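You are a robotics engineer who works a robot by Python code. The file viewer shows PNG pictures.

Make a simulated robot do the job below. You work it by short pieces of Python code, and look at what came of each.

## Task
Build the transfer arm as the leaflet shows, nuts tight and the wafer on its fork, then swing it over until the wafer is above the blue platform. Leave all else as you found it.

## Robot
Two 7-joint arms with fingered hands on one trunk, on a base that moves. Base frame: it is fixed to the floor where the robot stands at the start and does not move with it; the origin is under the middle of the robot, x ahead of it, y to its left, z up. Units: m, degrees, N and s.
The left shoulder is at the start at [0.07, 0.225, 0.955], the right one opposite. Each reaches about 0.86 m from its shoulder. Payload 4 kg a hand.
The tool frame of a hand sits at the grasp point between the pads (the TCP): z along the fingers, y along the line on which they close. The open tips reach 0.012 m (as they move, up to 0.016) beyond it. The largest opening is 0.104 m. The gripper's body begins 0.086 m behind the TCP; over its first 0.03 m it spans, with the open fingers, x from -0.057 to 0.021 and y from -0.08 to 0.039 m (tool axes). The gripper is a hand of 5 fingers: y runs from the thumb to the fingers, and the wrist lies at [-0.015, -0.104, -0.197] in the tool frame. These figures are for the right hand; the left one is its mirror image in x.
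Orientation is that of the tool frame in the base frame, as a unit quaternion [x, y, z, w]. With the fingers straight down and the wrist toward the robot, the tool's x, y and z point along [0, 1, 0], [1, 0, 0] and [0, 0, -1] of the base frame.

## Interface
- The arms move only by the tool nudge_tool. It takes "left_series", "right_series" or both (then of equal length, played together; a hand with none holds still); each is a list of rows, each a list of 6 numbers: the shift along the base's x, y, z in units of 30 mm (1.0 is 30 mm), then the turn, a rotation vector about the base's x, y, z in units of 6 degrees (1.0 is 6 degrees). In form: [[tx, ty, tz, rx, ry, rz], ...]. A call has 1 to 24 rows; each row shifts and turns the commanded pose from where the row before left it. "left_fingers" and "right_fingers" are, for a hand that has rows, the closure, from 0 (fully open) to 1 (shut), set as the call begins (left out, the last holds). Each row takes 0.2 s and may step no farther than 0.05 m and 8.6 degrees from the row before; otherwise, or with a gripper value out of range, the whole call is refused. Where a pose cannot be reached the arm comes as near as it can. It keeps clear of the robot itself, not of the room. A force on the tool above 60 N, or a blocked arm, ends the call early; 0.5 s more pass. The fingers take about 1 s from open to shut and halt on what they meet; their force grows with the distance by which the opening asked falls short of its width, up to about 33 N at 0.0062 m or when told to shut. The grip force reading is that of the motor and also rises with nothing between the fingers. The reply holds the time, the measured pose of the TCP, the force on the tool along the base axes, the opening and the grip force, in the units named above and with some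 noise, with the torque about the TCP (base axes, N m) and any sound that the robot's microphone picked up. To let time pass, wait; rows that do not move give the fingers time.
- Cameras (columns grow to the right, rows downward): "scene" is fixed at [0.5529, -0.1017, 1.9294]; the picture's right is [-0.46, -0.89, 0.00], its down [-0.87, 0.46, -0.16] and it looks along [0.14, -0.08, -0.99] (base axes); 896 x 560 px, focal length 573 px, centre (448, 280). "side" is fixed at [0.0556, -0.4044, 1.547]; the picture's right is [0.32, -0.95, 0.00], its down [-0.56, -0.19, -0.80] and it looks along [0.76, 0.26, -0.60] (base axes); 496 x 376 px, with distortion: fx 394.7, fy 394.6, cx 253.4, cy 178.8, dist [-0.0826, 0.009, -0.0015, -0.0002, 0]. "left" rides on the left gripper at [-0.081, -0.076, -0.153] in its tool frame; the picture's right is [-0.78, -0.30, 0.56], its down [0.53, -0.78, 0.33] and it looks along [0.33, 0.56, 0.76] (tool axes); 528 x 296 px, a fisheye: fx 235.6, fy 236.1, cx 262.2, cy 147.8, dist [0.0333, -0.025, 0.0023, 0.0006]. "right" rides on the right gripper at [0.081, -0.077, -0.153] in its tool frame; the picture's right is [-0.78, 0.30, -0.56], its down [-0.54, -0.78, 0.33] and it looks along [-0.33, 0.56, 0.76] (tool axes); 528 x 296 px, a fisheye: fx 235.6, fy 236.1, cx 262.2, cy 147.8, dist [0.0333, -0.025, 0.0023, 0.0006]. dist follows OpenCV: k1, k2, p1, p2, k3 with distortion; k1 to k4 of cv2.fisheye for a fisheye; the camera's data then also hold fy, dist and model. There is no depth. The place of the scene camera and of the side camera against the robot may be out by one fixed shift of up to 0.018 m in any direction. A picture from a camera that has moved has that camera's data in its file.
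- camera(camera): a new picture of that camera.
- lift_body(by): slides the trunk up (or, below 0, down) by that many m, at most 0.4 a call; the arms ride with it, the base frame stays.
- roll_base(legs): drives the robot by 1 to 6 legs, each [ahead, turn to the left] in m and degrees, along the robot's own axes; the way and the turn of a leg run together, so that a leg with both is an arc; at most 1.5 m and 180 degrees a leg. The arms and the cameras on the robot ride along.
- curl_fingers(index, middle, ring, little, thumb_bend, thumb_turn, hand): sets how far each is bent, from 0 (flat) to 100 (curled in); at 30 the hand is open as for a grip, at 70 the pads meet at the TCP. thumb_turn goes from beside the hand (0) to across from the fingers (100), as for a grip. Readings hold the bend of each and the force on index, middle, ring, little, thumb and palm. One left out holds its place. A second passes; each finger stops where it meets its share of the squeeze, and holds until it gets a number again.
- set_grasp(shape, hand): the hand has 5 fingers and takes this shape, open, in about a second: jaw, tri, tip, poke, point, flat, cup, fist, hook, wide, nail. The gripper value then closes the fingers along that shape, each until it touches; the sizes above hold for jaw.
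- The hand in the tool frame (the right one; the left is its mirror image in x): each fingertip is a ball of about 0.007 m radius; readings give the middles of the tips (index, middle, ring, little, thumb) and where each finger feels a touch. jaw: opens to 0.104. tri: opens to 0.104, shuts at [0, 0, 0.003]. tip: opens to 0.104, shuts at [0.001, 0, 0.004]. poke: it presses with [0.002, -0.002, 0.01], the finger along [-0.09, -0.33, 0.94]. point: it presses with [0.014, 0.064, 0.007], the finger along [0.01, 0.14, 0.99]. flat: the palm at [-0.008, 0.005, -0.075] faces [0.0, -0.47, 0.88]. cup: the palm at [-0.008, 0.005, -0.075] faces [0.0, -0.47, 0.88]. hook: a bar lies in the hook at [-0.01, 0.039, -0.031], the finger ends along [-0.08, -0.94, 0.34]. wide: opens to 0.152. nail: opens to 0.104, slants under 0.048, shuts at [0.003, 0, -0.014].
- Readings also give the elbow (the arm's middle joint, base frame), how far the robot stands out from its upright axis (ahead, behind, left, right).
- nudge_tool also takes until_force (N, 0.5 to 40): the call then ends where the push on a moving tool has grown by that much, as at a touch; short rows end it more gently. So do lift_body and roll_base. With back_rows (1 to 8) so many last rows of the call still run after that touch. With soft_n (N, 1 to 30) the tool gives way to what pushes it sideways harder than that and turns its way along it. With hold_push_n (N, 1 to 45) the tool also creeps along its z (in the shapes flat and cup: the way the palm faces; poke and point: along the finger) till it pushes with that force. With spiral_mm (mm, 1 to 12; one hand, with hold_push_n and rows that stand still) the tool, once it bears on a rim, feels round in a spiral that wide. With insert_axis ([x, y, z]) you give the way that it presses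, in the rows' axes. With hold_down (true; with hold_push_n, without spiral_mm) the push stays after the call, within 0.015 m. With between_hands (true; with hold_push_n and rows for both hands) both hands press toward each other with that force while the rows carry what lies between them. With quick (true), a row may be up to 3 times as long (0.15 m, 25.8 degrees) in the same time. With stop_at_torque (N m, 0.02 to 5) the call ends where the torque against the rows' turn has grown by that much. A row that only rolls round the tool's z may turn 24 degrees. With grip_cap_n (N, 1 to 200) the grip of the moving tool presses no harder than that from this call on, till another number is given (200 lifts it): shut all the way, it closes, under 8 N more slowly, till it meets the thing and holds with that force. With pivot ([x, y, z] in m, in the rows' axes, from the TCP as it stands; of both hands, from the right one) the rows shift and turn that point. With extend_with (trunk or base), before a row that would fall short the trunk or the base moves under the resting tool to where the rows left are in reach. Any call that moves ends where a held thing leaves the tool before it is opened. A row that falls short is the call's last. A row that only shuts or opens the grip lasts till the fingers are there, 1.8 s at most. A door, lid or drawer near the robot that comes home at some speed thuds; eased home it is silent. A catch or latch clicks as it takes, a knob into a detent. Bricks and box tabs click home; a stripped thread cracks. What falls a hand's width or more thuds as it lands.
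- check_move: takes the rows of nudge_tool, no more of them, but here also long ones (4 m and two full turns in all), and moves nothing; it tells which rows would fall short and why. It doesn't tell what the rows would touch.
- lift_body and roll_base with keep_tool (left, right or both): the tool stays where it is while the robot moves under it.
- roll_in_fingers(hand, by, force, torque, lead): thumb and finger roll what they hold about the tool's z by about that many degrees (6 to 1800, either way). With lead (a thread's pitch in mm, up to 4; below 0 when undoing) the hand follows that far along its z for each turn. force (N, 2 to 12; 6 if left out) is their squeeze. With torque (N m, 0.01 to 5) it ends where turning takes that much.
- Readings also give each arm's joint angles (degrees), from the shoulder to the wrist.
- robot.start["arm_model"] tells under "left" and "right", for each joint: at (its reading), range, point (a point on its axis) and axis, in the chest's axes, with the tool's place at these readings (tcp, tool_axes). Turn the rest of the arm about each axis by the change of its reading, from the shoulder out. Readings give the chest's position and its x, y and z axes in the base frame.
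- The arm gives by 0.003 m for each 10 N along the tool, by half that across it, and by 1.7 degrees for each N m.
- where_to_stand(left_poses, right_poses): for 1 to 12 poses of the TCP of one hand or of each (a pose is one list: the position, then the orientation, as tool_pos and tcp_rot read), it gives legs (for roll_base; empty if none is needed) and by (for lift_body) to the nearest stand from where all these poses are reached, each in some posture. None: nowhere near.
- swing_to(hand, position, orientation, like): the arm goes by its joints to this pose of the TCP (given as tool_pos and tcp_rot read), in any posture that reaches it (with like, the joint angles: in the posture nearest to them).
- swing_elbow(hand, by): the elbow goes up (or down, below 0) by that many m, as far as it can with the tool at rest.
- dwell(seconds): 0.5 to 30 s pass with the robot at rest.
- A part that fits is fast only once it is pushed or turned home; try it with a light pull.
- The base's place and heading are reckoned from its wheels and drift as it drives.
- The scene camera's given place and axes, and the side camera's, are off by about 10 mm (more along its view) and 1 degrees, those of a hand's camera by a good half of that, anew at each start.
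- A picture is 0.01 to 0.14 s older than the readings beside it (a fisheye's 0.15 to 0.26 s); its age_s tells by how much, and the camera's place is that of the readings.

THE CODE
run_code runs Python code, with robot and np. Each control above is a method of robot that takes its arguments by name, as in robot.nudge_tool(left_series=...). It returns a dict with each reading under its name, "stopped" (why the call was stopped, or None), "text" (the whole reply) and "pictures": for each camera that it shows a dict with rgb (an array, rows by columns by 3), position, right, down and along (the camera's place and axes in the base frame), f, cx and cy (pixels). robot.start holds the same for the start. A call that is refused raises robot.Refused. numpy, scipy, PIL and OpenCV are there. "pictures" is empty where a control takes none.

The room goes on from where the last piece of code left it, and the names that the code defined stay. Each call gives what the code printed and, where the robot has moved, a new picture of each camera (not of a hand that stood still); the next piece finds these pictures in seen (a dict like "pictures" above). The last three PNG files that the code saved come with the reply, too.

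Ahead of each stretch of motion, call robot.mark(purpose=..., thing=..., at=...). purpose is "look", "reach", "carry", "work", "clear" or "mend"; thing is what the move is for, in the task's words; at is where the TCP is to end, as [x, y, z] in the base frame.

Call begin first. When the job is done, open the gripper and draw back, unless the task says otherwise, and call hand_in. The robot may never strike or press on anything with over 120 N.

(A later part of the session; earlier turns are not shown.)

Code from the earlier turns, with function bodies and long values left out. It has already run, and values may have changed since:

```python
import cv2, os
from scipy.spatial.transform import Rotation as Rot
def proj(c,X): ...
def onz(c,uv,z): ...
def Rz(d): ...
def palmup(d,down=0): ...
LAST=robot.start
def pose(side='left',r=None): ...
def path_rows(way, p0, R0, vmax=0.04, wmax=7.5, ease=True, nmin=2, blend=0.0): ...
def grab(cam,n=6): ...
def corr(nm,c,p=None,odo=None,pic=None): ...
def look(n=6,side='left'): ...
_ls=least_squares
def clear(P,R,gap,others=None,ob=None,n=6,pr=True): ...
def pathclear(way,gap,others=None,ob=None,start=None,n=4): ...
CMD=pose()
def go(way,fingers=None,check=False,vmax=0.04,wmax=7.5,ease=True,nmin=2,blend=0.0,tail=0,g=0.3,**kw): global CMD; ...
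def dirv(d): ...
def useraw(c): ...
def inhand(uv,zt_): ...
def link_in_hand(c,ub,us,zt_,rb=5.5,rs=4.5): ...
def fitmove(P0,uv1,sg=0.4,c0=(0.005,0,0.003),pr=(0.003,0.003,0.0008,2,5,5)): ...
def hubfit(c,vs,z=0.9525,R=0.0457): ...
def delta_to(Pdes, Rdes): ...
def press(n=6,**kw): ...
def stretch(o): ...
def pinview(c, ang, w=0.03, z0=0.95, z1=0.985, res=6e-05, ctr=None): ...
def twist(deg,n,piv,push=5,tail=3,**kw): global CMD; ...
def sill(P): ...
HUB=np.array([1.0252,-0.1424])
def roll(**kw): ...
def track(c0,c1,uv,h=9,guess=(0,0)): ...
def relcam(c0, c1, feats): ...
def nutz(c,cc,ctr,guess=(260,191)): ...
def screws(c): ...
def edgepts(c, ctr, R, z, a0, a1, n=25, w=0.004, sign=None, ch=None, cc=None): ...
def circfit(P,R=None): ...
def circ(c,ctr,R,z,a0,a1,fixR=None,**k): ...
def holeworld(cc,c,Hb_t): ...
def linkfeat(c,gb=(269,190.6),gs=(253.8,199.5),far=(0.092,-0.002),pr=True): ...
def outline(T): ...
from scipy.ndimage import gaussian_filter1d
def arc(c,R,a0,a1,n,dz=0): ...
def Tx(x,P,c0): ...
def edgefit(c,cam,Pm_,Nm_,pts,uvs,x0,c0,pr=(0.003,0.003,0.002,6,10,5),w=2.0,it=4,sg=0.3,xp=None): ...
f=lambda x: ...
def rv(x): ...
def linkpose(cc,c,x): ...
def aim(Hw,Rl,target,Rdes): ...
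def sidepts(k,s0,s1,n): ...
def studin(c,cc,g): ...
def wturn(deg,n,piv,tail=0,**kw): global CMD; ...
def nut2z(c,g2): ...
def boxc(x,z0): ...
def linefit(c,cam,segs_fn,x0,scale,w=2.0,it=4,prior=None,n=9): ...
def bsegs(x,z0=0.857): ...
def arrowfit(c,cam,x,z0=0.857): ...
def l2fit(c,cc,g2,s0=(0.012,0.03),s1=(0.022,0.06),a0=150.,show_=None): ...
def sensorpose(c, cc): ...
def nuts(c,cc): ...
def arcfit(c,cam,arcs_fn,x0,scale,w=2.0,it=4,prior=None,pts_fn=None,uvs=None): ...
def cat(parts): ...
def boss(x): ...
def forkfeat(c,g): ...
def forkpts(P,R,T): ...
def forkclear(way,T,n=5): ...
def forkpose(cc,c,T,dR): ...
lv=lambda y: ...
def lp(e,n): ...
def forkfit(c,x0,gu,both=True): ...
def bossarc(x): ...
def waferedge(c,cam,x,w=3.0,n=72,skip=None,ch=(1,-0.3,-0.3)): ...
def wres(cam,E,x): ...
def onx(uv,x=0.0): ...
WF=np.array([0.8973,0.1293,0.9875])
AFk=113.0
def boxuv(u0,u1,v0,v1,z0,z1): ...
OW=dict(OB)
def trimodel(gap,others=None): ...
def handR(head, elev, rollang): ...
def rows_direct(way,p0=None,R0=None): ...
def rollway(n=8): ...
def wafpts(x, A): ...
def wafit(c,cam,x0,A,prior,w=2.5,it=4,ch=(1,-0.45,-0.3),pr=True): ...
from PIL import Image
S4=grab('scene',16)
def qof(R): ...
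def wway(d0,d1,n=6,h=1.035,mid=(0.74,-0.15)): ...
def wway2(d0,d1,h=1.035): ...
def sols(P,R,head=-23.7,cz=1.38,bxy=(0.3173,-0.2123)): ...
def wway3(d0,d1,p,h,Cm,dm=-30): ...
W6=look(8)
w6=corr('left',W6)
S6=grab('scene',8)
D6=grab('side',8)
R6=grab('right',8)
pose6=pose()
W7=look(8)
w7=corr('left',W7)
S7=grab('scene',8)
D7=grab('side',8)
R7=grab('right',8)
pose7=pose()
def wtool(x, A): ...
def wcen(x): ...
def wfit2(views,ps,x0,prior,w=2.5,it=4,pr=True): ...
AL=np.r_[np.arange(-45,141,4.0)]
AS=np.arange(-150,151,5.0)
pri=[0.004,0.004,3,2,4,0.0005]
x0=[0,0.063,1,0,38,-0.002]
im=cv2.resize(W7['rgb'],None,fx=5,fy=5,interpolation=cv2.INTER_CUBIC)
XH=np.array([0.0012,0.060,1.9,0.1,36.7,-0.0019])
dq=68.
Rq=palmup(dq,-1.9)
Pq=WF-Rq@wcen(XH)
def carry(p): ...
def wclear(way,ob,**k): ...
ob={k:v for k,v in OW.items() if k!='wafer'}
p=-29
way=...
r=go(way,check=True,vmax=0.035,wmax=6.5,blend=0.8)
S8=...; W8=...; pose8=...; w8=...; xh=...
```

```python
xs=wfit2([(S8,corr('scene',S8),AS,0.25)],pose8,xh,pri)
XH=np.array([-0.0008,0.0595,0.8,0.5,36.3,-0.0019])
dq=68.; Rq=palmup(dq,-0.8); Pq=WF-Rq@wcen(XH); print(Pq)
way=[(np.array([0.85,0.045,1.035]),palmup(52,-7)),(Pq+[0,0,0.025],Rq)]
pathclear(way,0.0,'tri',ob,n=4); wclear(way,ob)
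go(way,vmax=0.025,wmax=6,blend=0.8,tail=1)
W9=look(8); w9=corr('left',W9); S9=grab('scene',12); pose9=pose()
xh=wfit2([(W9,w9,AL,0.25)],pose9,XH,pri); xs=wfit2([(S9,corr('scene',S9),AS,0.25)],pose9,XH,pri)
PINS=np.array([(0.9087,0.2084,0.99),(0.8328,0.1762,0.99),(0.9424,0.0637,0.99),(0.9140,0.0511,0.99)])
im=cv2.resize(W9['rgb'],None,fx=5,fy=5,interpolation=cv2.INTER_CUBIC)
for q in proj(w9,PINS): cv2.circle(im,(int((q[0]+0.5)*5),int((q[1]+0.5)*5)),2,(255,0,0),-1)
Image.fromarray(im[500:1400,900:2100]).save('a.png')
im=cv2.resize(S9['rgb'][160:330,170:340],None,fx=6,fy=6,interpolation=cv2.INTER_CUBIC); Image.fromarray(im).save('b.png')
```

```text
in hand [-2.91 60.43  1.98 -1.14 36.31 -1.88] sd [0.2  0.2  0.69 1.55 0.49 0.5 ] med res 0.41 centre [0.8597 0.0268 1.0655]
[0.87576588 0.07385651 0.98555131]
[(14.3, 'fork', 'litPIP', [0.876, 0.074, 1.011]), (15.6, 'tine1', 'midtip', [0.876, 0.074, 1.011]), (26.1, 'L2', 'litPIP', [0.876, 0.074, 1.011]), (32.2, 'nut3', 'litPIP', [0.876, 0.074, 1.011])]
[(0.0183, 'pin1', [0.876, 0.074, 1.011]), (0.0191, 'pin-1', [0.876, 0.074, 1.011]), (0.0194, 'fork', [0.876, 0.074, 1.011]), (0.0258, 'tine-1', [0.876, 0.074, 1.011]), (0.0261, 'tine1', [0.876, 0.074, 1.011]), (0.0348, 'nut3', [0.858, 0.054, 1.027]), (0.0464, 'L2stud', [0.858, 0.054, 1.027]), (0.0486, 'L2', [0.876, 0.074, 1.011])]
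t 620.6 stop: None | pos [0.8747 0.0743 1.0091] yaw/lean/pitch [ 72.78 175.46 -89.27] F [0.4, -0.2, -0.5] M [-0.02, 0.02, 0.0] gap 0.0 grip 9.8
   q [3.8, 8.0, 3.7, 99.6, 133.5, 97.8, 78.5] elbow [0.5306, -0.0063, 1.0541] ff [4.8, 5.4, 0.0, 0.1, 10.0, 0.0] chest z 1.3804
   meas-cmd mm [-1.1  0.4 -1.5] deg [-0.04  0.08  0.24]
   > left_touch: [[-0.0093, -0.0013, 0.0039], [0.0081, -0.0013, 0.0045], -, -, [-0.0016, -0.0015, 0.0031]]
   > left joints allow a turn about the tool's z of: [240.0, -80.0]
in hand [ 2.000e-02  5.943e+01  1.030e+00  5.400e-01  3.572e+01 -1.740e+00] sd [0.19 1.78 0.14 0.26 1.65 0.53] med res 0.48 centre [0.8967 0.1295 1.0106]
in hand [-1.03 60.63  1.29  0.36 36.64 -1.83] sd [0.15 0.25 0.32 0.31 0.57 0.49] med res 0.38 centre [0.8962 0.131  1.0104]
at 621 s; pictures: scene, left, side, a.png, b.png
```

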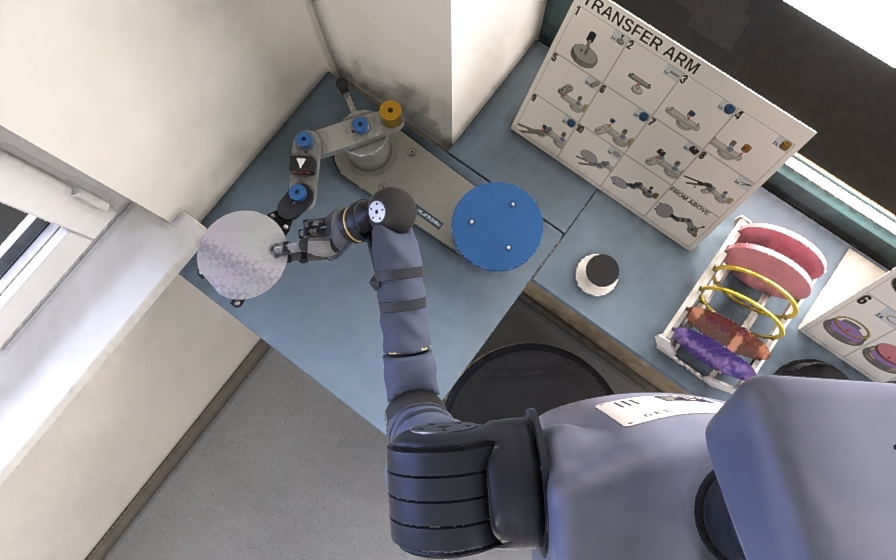

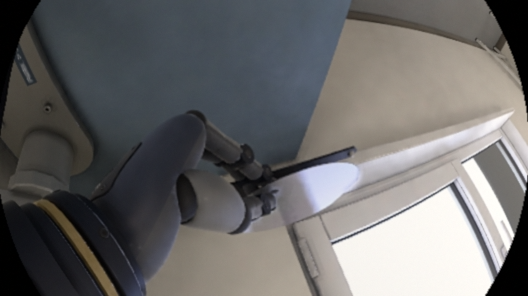

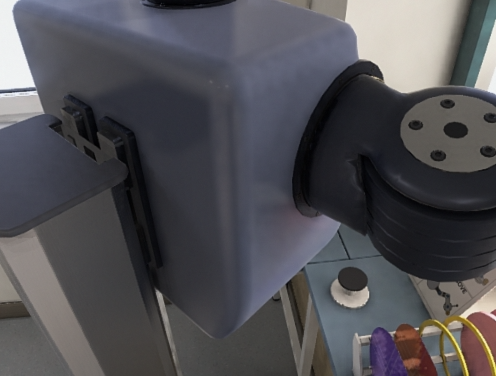

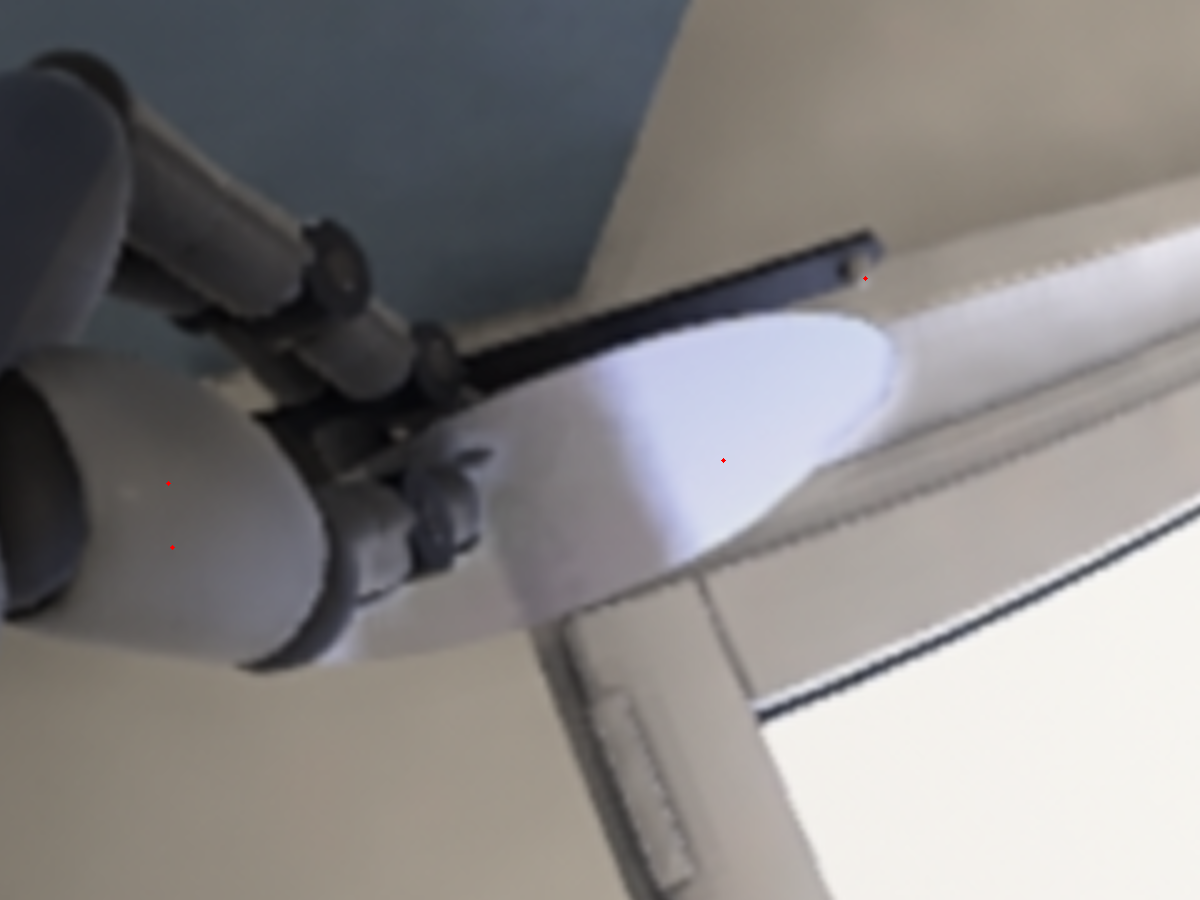

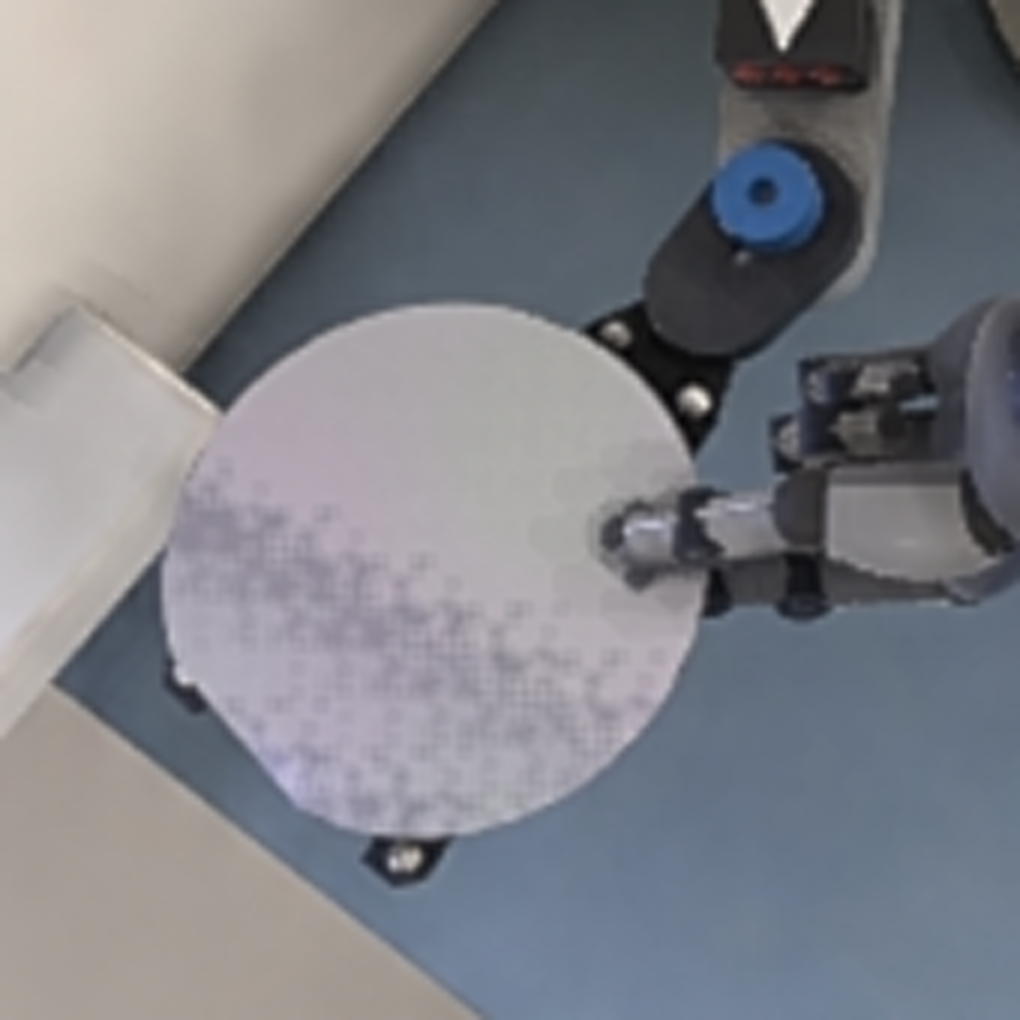

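```python
s9=corr('scene',S9); s4=corr('scene',S4)
def blob(c,u,r=3.5):
    u=np.array(u,float)
    for k in range(4):
        x0,y0=int(round(u[0])),int(round(u[1])); Y,X=np.mgrid[y0-6:y0+7,x0-6:x0+7]; v=((c['f32'][y0-6:y0+7,x0-6:x0+7].mean(2))/255)**2.2
        m=np.hypot(X-u[0],Y-u[1])<=r; w=np.clip(v-0.12,0,None)*m; u=np.array([(w*X).sum(),(w*Y).sum()])/w.sum()
    return u
U4=np.array([blob(S4,u,2.6) for u in proj(s4,PINS)]); print(np.round(U4,2), np.round(proj(s4,PINS),2))
print('now',[np.round(blob(S9,u,2.6),2) for u in U4[1:]])
def zim(c,u,h=14,k=24,gain=1.4):
    x0,y0=int(u[0])-h,int(u[1])-h; a=cv2.resize(c['f32'][y0:y0+2*h,x0:x0+2*h],None,fx=k,fy=k,interpolation=cv2.INTER_CUBIC); return np.clip(a*gain,0,255).astype(np.uint8),(x0,y0,k)
tiles=[]
for c,cam,i in [(W9,w9,1),(W8,w8,1),(W8,w8,0),(S4,s4,1)]:
    u=proj(cam,PINS[i:i+1])[0]; a,(x0,y0,k)=zim(c,u,10,30); a=a.copy()
    for z,col in [(0.98,(0,255,0)),(0.985,(255,255,0)),(0.99,(255,0,0)),(0.995,(0,0,255))]:
        q=proj(cam,onz(s4,U4[i],0.9885)[None]*[1,1,0]+[0,0,z])[0]; cv2.circle(a,(int((q[0]-x0+0.5)*k),int((q[1]-y0+0.5)*k)),4,col,-1)
    tiles.append(a)
Image.fromarray(np.vstack([np.hstack(tiles[:2]),np.hstack(tiles[2:])])).save('a.png')
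```

```text
[[201.09 270.95]
 [237.13 302.05]
 [271.45 215.22]
 [285.25 226.14]] [[201.13 271.08]
 [237.01 302.05]
 [271.51 215.24]
 [285.18 226.2 ]]
now [array([237.  , 302.94]), array([272.22, 214.39]), array([285.8 , 225.96])]
at 621 s; pictures: a.png
```

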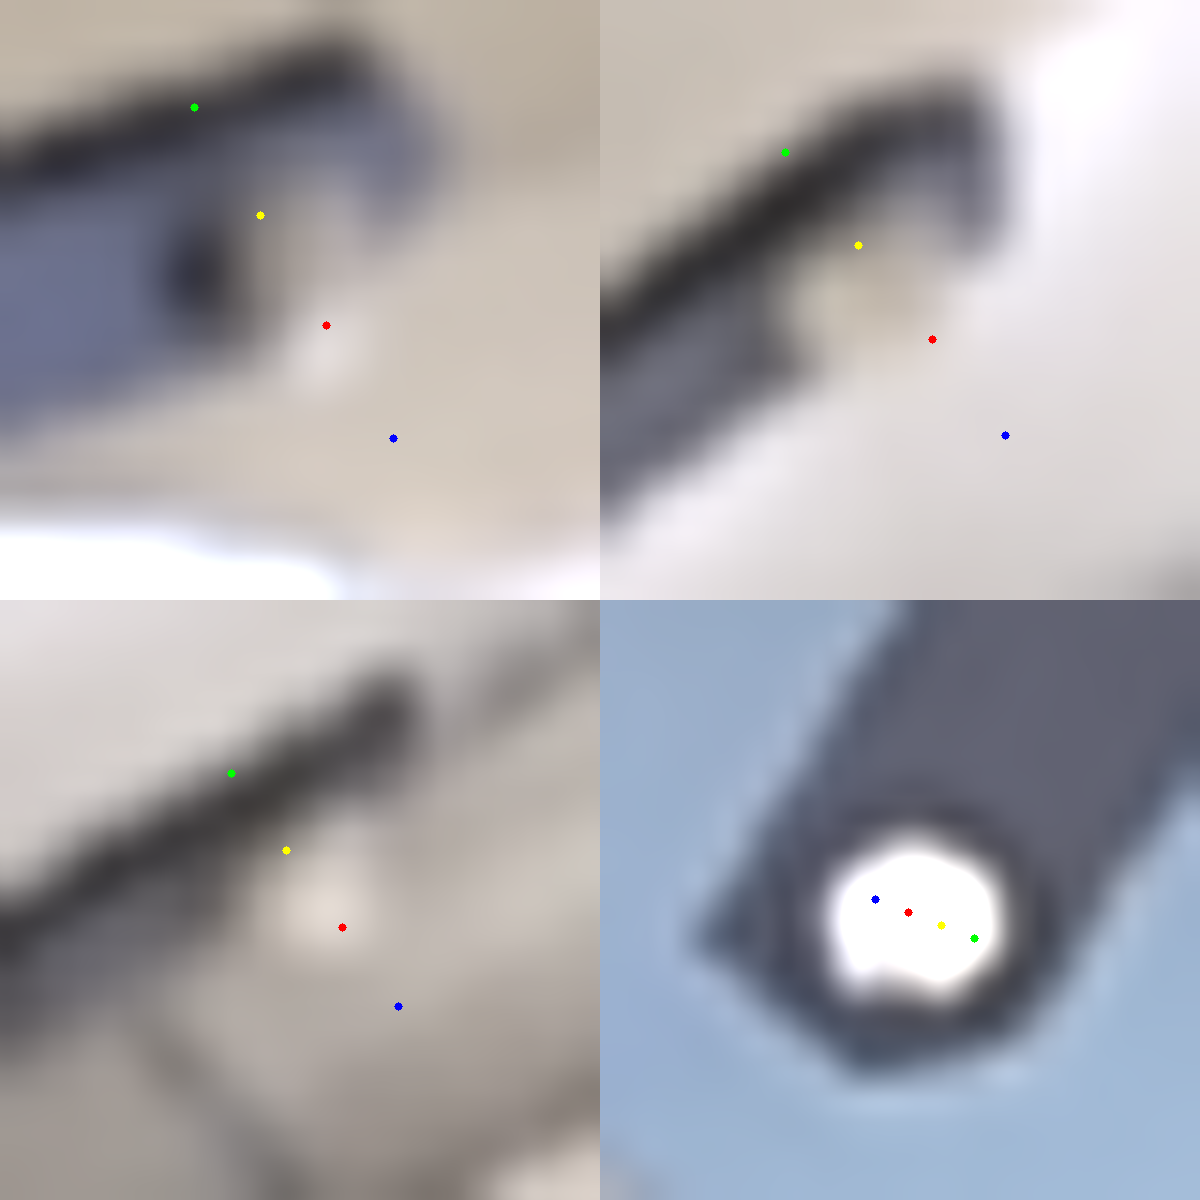

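```python
PN=np.array([onz(s4,u,0.9885) for u in U4])
s=_ls(lambda x:np.linalg.norm(PN[:,:2]-x[:2],axis=1)-x[2],[0.9,0.13,0.08]); print(s.x,s.fun*1000)
WF=np.r_[s.x[:2],0.986]
XH=np.array([-0.0006,0.0604,1.1,0.45,36.4,-0.0018])
dq=70.; Rq=palmup(dq,-1.0)@Rot.from_rotvec(np.radians([0,0,-0.3])).as_matrix(); Pq=WF-Rq@wcen(XH); print(Pq)
clear(Pq,Rq,0.0,'tri',ob)
go([(Pq+[0,0,0.010],Rq)],vmax=0.006,tail=2)
W10=look(8); w10=corr('left',W10); S10=grab('scene',12); pose10=pose(); s10=corr('scene',S10)
xh=wfit2([(W10,w10,AL,0.25)],pose10,XH,pri); xs=wfit2([(S10,s10,AS,0.25)],pose10,XH,[0.004,0.004,0.3,0.3,4,0.0002])
for x in (xh,xs): print('off mm',np.round((pose10[1]@wcen(x)+pose10[0]-WF)*1000,1))
im=cv2.resize(W10['rgb'],None,fx=5,fy=5,interpolation=cv2.INTER_CUBIC); Image.fromarray(im[600:1300,1000:2000]).save('a.png')
im=cv2.resize(S10['rgb'][160:330,170:340],None,fx=6,fy=6,interpolation=cv2.INTER_CUBIC); Image.fromarray(im).save('b.png')
```

```text
[0.89785672 0.12960593 0.07996501] [ 0.09914926 -0.09869861 -0.26284765  0.262397  ]
[0.87778095 0.07267057 0.98424655]
[(9.0, 'tine1', 'midtip'), (13.0, 'fork', 'litPIP'), (18.1, 'L2', 'litPIP'), (32.3, 'nut3', 'litPIP'), (32.3, 'tine-1', 'midtip'), (37.9, 'L2stud', 'litPIP')]
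t 621.9 stop: None | pos [0.8781 0.0725 0.9944] yaw/lean/pitch [  39.38 -149.41  -89.25] F [-1.4, 0.1, 0.2] M [-0.02, 0.0, 0.05] gap 0.0 grip 9.9
   q [5.0, 7.8, 3.6, 95.4, 133.3, 96.7, 82.0] elbow [0.5362, -0.0095, 1.0606] ff [5.1, 6.8, 0.0, 0.0, 10.2, 0.0] chest z 1.3808
   meas-cmd mm [ 0.3 -0.2  0.2] deg [-0.36  0.05 -0.03]
   > left_mean force: [-1.32, -0.54, 0.32]
   > left_touch: [[-0.0089, -0.0003, 0.0035], [0.01, 0.0012, 0.0042], -, -, [0.0, -0.0026, 0.0029]]
   > left joints allow a turn about the tool's z of: [200.0, -80.0]
in hand [  2.7   61.15   1.34  -4.51 -14.3   -1.73] sd [0.14 1.4  0.13 0.26 3.15 0.49] med res 0.82 centre [0.9016 0.129  0.9957]
in hand [ 0.68 60.85  2.04 -3.61 34.88 -1.8 ] sd [0.13 0.22 0.31 0.36 0.61 0.2 ] med res 0.42 centre [0.8996 0.1294 0.9949]
off mm [ 3.8 -0.6  9.7]
off mm [ 1.8 -0.2  8.9]
at 622 s; pictures: scene, left, side, a.png, b.png
```

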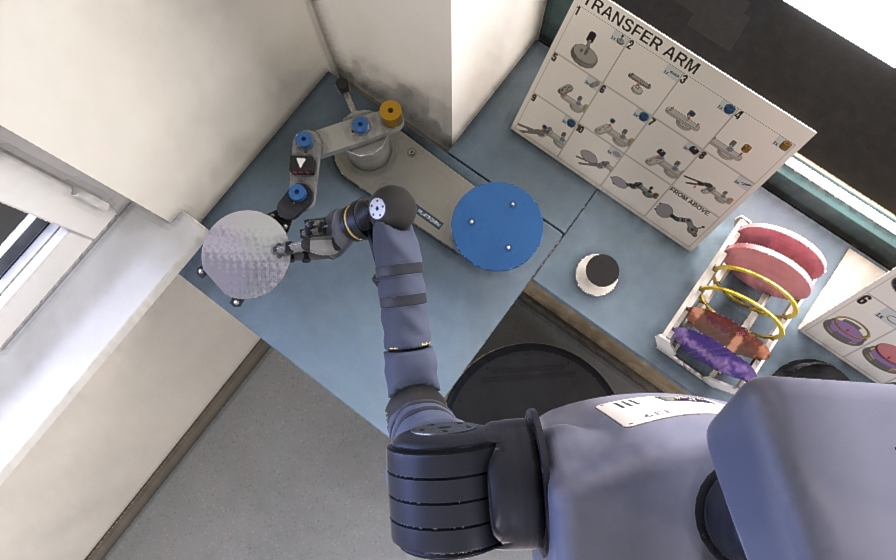

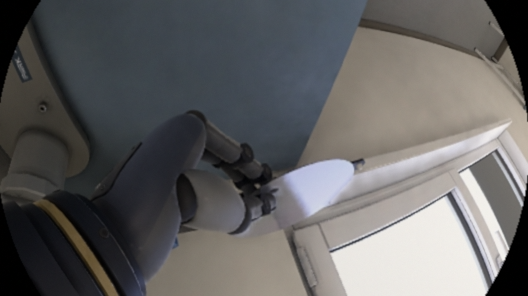

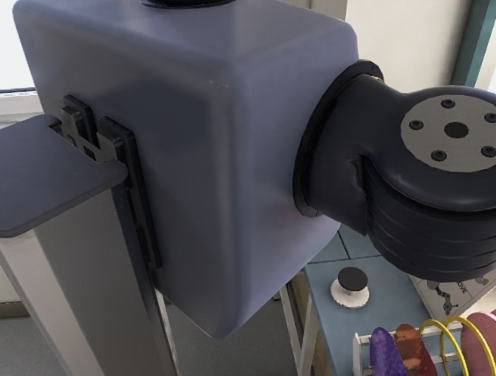

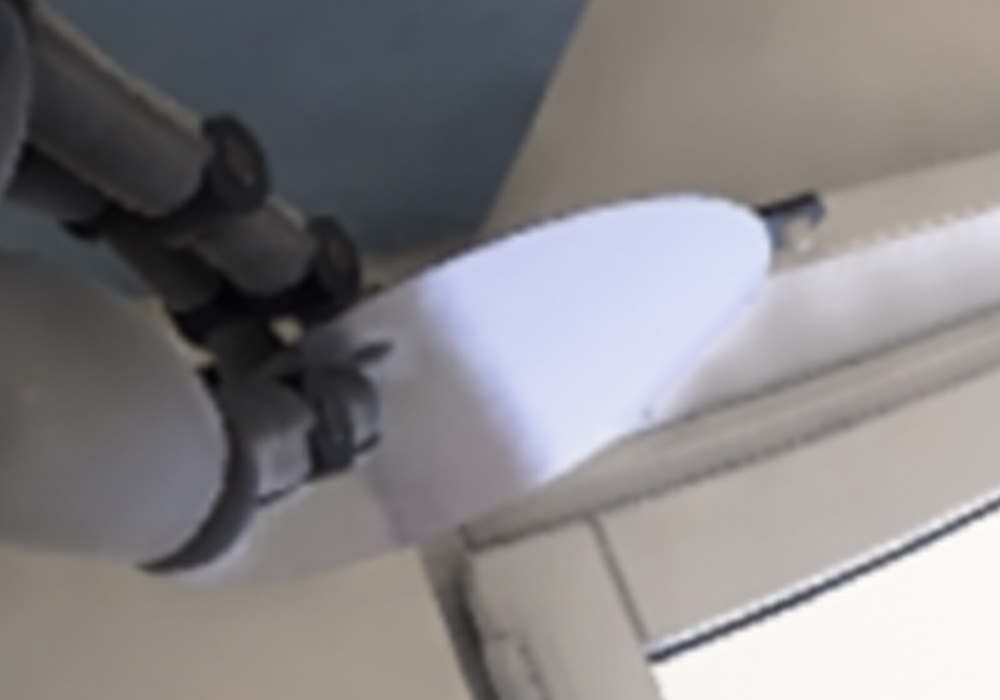

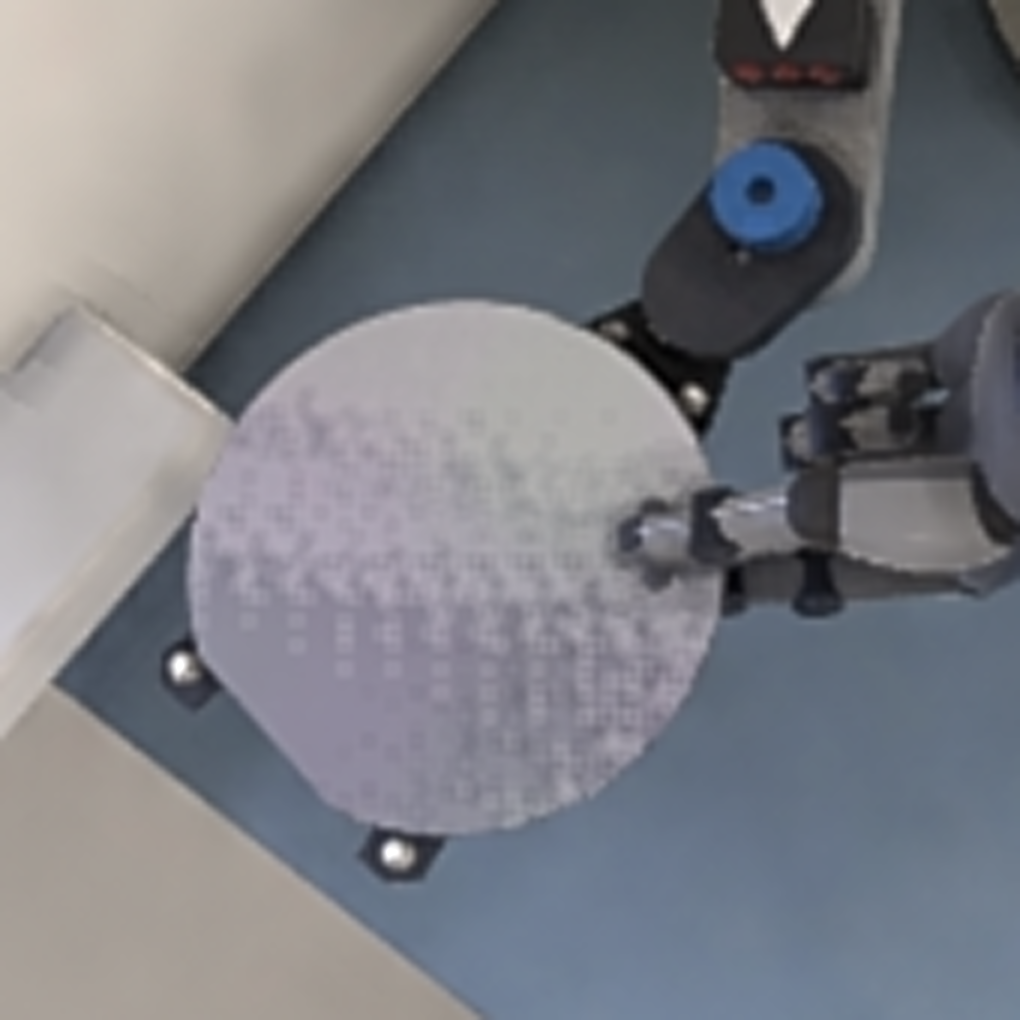

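```python
ef=dirv(AFk); el=dirv(AFk+90)
# rectified view of the bare fork
g=np.arange(-0.11,0.1001,0.0002); h=np.arange(-0.08,0.0801,0.0002)
G,H=np.meshgrid(g,h); Pw=np.r_[WF[:2],0.985]+G[...,None]*ef+H[...,None]*el
u=proj(s4,Pw.reshape(-1,3)).reshape(*G.shape,2).astype(np.float32)
im=cv2.remap(S4['f32'],u[...,0],u[...,1],cv2.INTER_CUBIC)
lum=im.mean(2); edge=[]
for a in np.arange(-0.07,0.05,0.01):
    j=np.argmin(np.abs(g-a)); v=gaussian_filter1d(lum[:,j-4:j+5].mean(1),4,order=1); v[(h<0.015)|(h>0.06)]=0
    edge.append((a,h[v.argmax()]))
edge=np.array(edge); print(np.round(edge*1000,1)); ce=np.polyfit(edge[:,0],edge[:,1],1); print(ce)
im=np.clip(im*1.4,0,255).astype(np.uint8).copy()
for d in [70,64,60,57,54,50]:
    R=palmup(d,-1); P=WF-R@wcen(XH); t=P+R@np.array([0.009,0.004,0.0035])-WF; a,l=t@ef,t@el
    print(d,'tip along,lat',round(a*1000,1),round(l*1000,1),'clear',round(((l-np.polyval(ce,a))/np.hypot(1,ce[0])-0.007)*1000,1),'flat',d+36.4)
    cv2.circle(im,(int((a-g[0])/0.0002),int((l-h[0])/0.0002)),35,(255,0,0),1)
Image.fromarray(im).save('a.png')
print(LAST['left_fingertips'])
```

```text
[[-70.   24.8]
 [-60.   26. ]
 [-50.   27.4]
 [-40.   28.6]
 [-30.   30.4]
 [-20.   32.4]
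 [-10.   34. ]
 [  0.   36.2]
 [ 10.   38.2]
 [ 20.   40. ]
 [ 30.   41.8]
 [ 40.   43.8]]
[0.17706294 0.03628928]
70 tip along,lat -48.1 31.7 clear -3.1 flat 106.4
64 tip along,lat -44.5 36.6 clear 1.0 flat 100.4
60 tip along,lat -41.9 39.6 clear 3.5 flat 96.4
57 tip along,lat -39.7 41.7 clear 5.3 flat 93.4
54 tip along,lat -37.5 43.7 clear 6.9 flat 90.4
50 tip along,lat -34.3 46.2 clear 8.8 flat 86.4
[[-0.0094, 0.0039, 0.0036], [0.0096, 0.0031, 0.0031], [0.0242, -0.0039, -0.066], [0.0372, -0.005, -0.0693], [-0.0014, -0.0074, 0.0028]]
at 622 s; pictures: a.png
```

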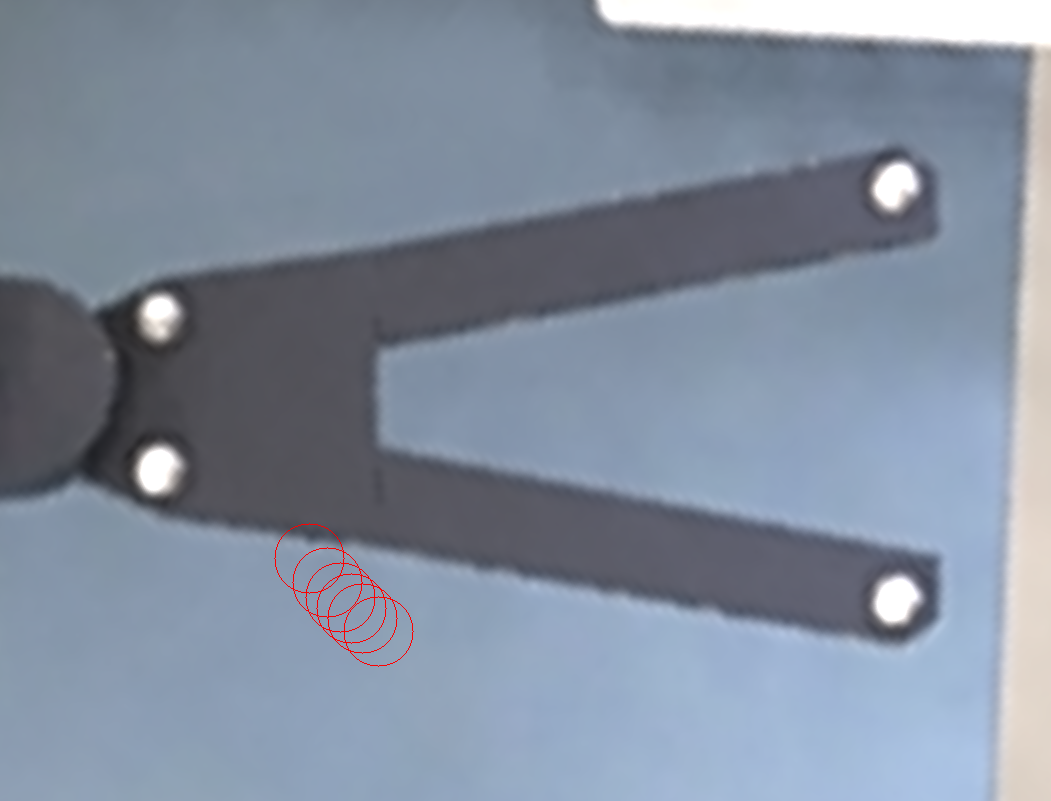

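```python
dq=59.; Rq=palmup(dq,-1.0); Pq=WF-Rq@wcen(XH); print(Pq)
Rm=palmup(65,-1.0); 
robot.mark(purpose='carry',thing='wafer',at=[float(x) for x in Pq])
go([(WF-Rm@wcen(XH)+[0,0,0.013],Rm),(Pq+[0,0,0.012],Rq)],vmax=0.006,wmax=4,tail=2)
def wcheck(x0):
    global Wc_,wc_,Sc_,sc_,ps_
    Wc_=look(8); wc_=corr('left',Wc_); Sc_=grab('scene',12); ps_=pose(); sc_=corr('scene',Sc_)
    xh=wfit2([(Wc_,wc_,AL,0.25)],ps_,x0,[0.003,0.002,3,4,1,0.0005]); xs=wfit2([(Sc_,sc_,AS,0.25)],ps_,xh,[0.004,0.004,0.2,0.3,4,0.0002])
    for x in (xh,xs): print('off mm',np.round((ps_[1]@wcen(x)+ps_[0]-WF)*1000,1))
    print('pins px shift',[np.round(blob(Sc_,u,2.6)-u,2) for u in U4])
    im=cv2.resize(Wc_['rgb'],None,fx=5,fy=5,interpolation=cv2.INTER_CUBIC)
    for q in proj(wc_,wtool(xh,np.arange(-180,180,10.))@ps_[1].T+ps_[0]): cv2.circle(im,(int((q[0]+0.5)*5),int((q[1]+0.5)*5)),2,(255,0,0),-1)
    Image.fromarray(im[600:1300,1000:2000]).save('a.png')
    im=cv2.resize(Sc_['rgb'][160:330,170:340],None,fx=6,fy=6,interpolation=cv2.INTER_CUBIC); Image.fromarray(im).save('b.png')
    return xh,xs
xh,xs=wcheck(XH+[0.001,0,0,-2,0,0])
```

```text
[0.8672829  0.07754921 0.98424338]
t 623.4 stop: None | pos [0.8672 0.0771 0.9958] yaw/lean/pitch [  58.15 -179.07  -88.56] F [-0.4, -0.2, -0.2] M [-0.02, 0.0, 0.04] gap 0.0 grip 9.9
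   q [-3.9, 10.7, 1.8, 104.6, 137.1, 91.1, 77.6] elbow [0.4948, 0.0238, 1.055] ff [5.1, 5.0, 0.1, 0.0, 9.8, 0.0] chest z 1.3808
   meas-cmd mm [-0.1 -0.4 -0.4] deg [ 0.36 -0.24  0.08]
   > left_mean force: [-0.53, -0.03, -0.13]
   > left_touch: [[-0.0095, 0.0005, 0.0037], [0.0106, -0.001, 0.0041], -, -, [0.0, -0.0014, 0.0033]]
   > left joints allow a turn about the tool's z of: [270.0, -80.0]
in hand [ 1.17 60.1   1.57 -2.55 36.47 -1.6 ] sd [0.18 1.41 0.15 0.21 0.97 0.48] med res 0.71 centre [0.8991 0.128  0.9974]
in hand [-0.14 61.29  2.16 -2.45 35.8  -1.57] sd [0.12 0.23 0.27 0.25 0.56 0.2 ] med res 0.38 centre [0.8986 0.1297 0.9967]
off mm [ 1.2 -1.6 11.4]
off mm [ 0.7  0.1 10.7]
pins px shift [array([-1.05, -0.15]), array([-1.2 ,  0.07]), array([ 0.3, -1. ]), array([ 0.52, -0.03])]
at 623 s; pictures: scene, left, side, a.png, b.png
```

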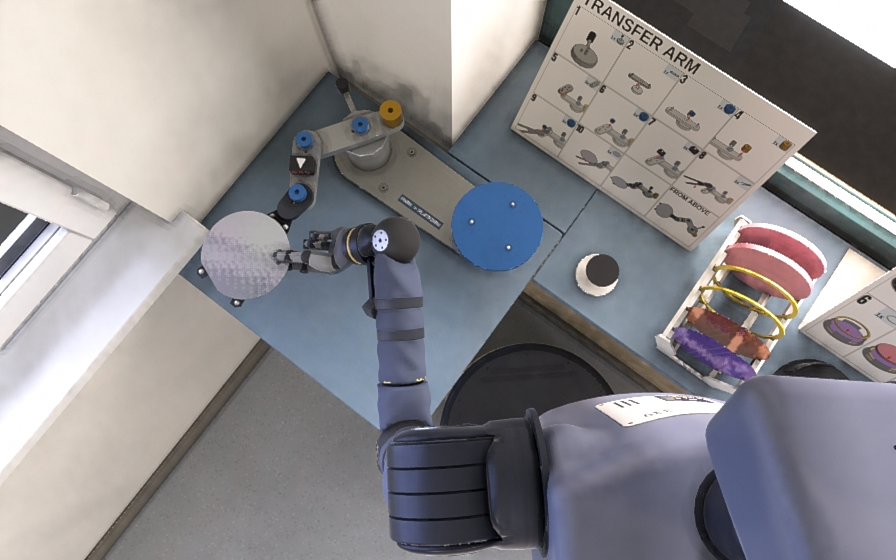

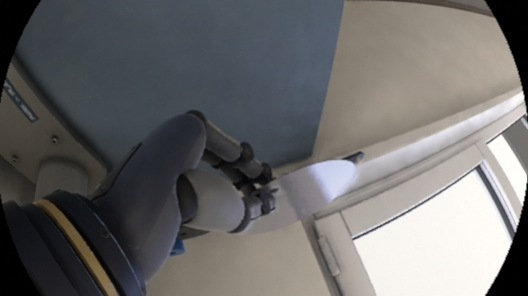

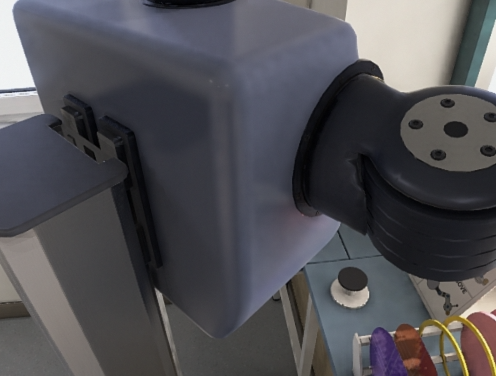

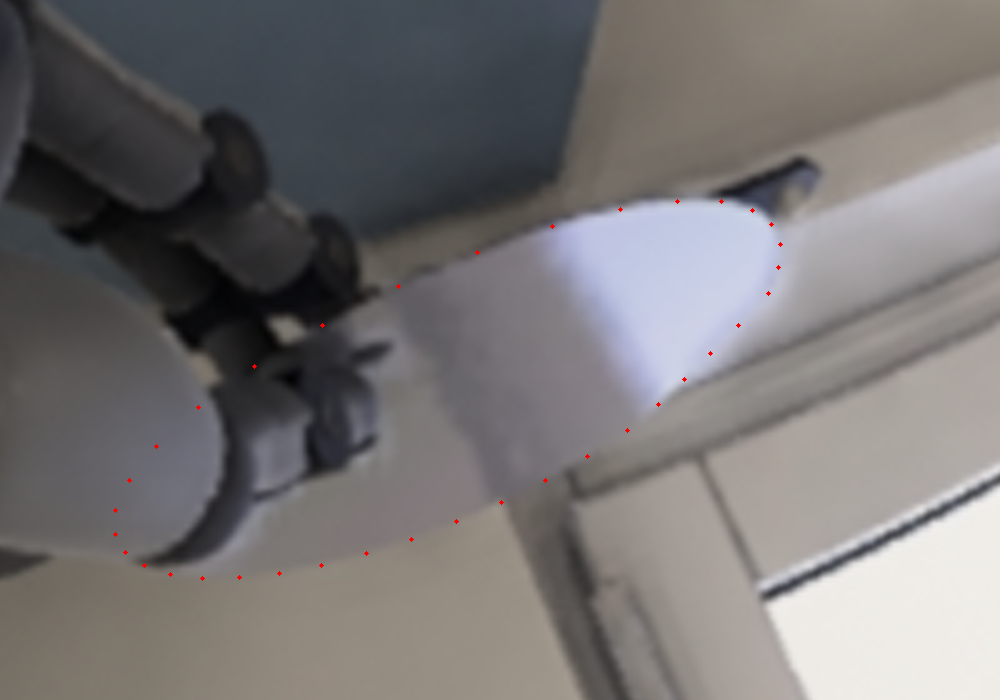

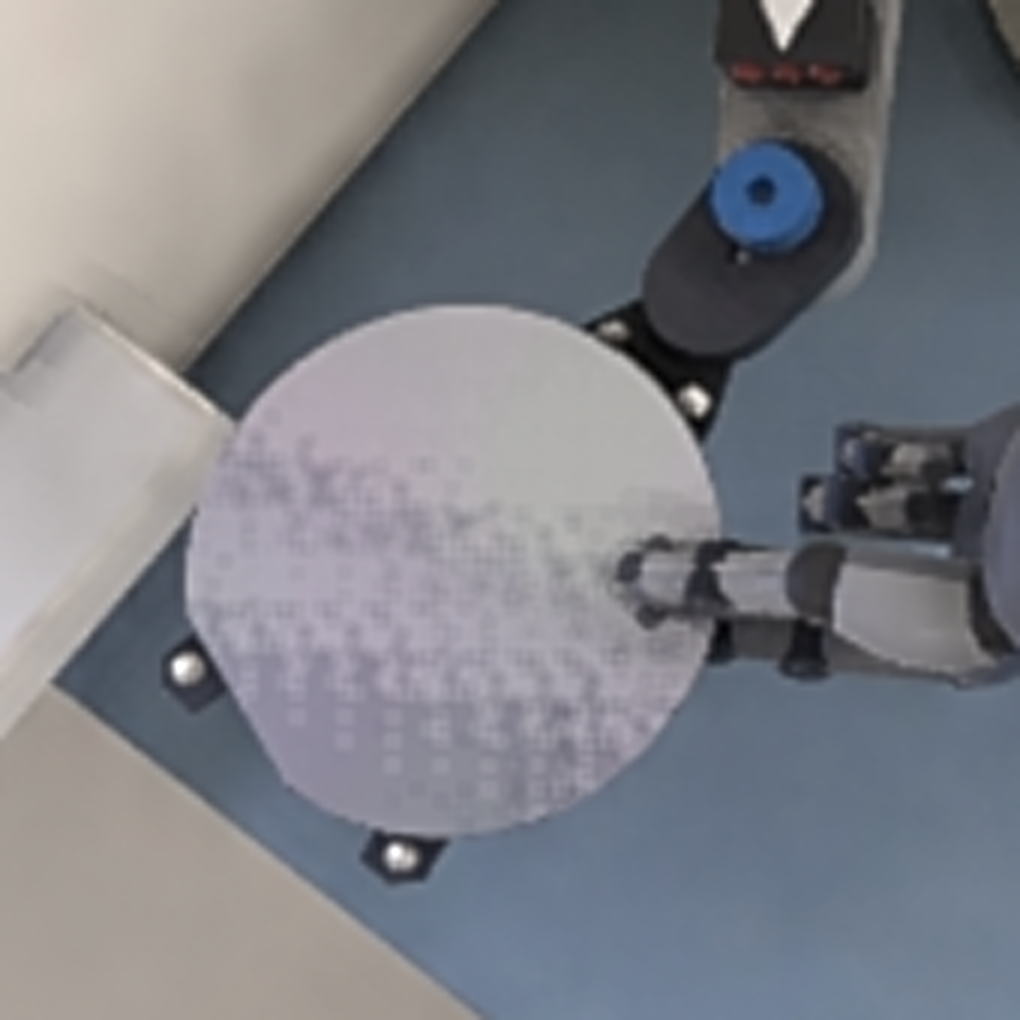

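```python
Un=np.array([blob(Sc_,u,2.6) for u in U4]); Pn=np.array([onz(sc_,u,0.9885) for u in Un])
da=[np.degrees(np.arctan2(*(Pn[i]-HUB)[1::-1])-np.arctan2(*(PN[i]-HUB)[1::-1])) for i in (0,1)] if len(HUB)==3 else [np.degrees(np.arctan2(*(Pn[i,:2]-HUB)[::-1])-np.arctan2(*(PN[i,:2]-HUB)[::-1])) for i in (0,1)]
H3=np.r_[HUB[:2],0]; WF2=Rz(np.mean(da))@(WF-H3)+H3; print(da,WF2)
XH=np.array([0.0002,0.0609,1.75,-2.5,36,-0.0016])
Rw=Rot.from_rotvec(np.radians([-XH[2],0,XH[3]])).as_matrix()
Rq=palmup(dq,0)@Rw.T; Pq=WF2-Rq@wcen(XH); print(Pq, pose()[0], CMD[0])
print('rim z',np.round((wtool(XH,[0,90,180,270])@Rq.T+Pq)[:,2],4))
go([(Pq+[0,0,0.0075],Rq),(Pq+[0,0,0.0005],Rq)],vmax=0.0025,wmax=1.2,tail=2,until_force=1.8)
WF=WF2
xh,xs=wcheck(XH)
```

```text
[np.float64(-0.22667591632887818), np.float64(-0.25273499753095835)] [0.89899581 0.13013631 0.986     ]
[0.86742291 0.07811786 0.98431068] [0.8672 0.0771 0.9958] [0.86725803 0.07741445 0.99611036]
rim z [0.986 0.986 0.986 0.986]
t 625.4 stop: None | pos [0.8667 0.0779 0.9859] yaw/lean/pitch [116.21 122.69 -86.96] F [-0.4, 0.0, 0.3] M [-0.02, -0.01, 0.02] gap 0.0 grip 9.8
   q [-3.3, 10.6, 1.5, 101.9, 136.3, 91.1, 77.1] elbow [0.4991, 0.0207, 1.0556] ff [4.9, 3.5, 0.0, 0.0, 8.5, 0.0] chest z 1.3808
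   meas-cmd mm [-0.7 -0.2  1.1] deg [-0.06  0.11 -0.1 ]
   > left_mean force: [-0.16, -0.03, -0.03]
   > left_touch: [[-0.0095, 0.0001, 0.004], [0.0093, -0.0001, 0.0032], -, -, [-0.0007, -0.0008, 0.0018]]
   > left joints allow a turn about the tool's z of: [270.0, -80.0]
in hand [ 0.72 59.83  1.71 -2.44 35.61 -1.26] sd [0.19 2.11 0.16 0.24 1.19 0.72] med res 0.65 centre [0.8982 0.1287 0.9872]
in hand [-0.08 60.95  1.73 -1.89 36.26 -1.21] sd [0.11 0.17 0.17 0.3  0.56 0.21] med res 0.4 centre [0.8981 0.1301 0.9871]
off mm [-0.8 -1.4  1.2]
off mm [-0.9 -0.1  1.1]
pins px shift [array([-0.24, -0.06]), array([-0.66,  0.15]), array([ 0.  , -0.44]), array([-0.12,  0.06])]
at 625 s; pictures: scene, left, side, a.png, b.png
```

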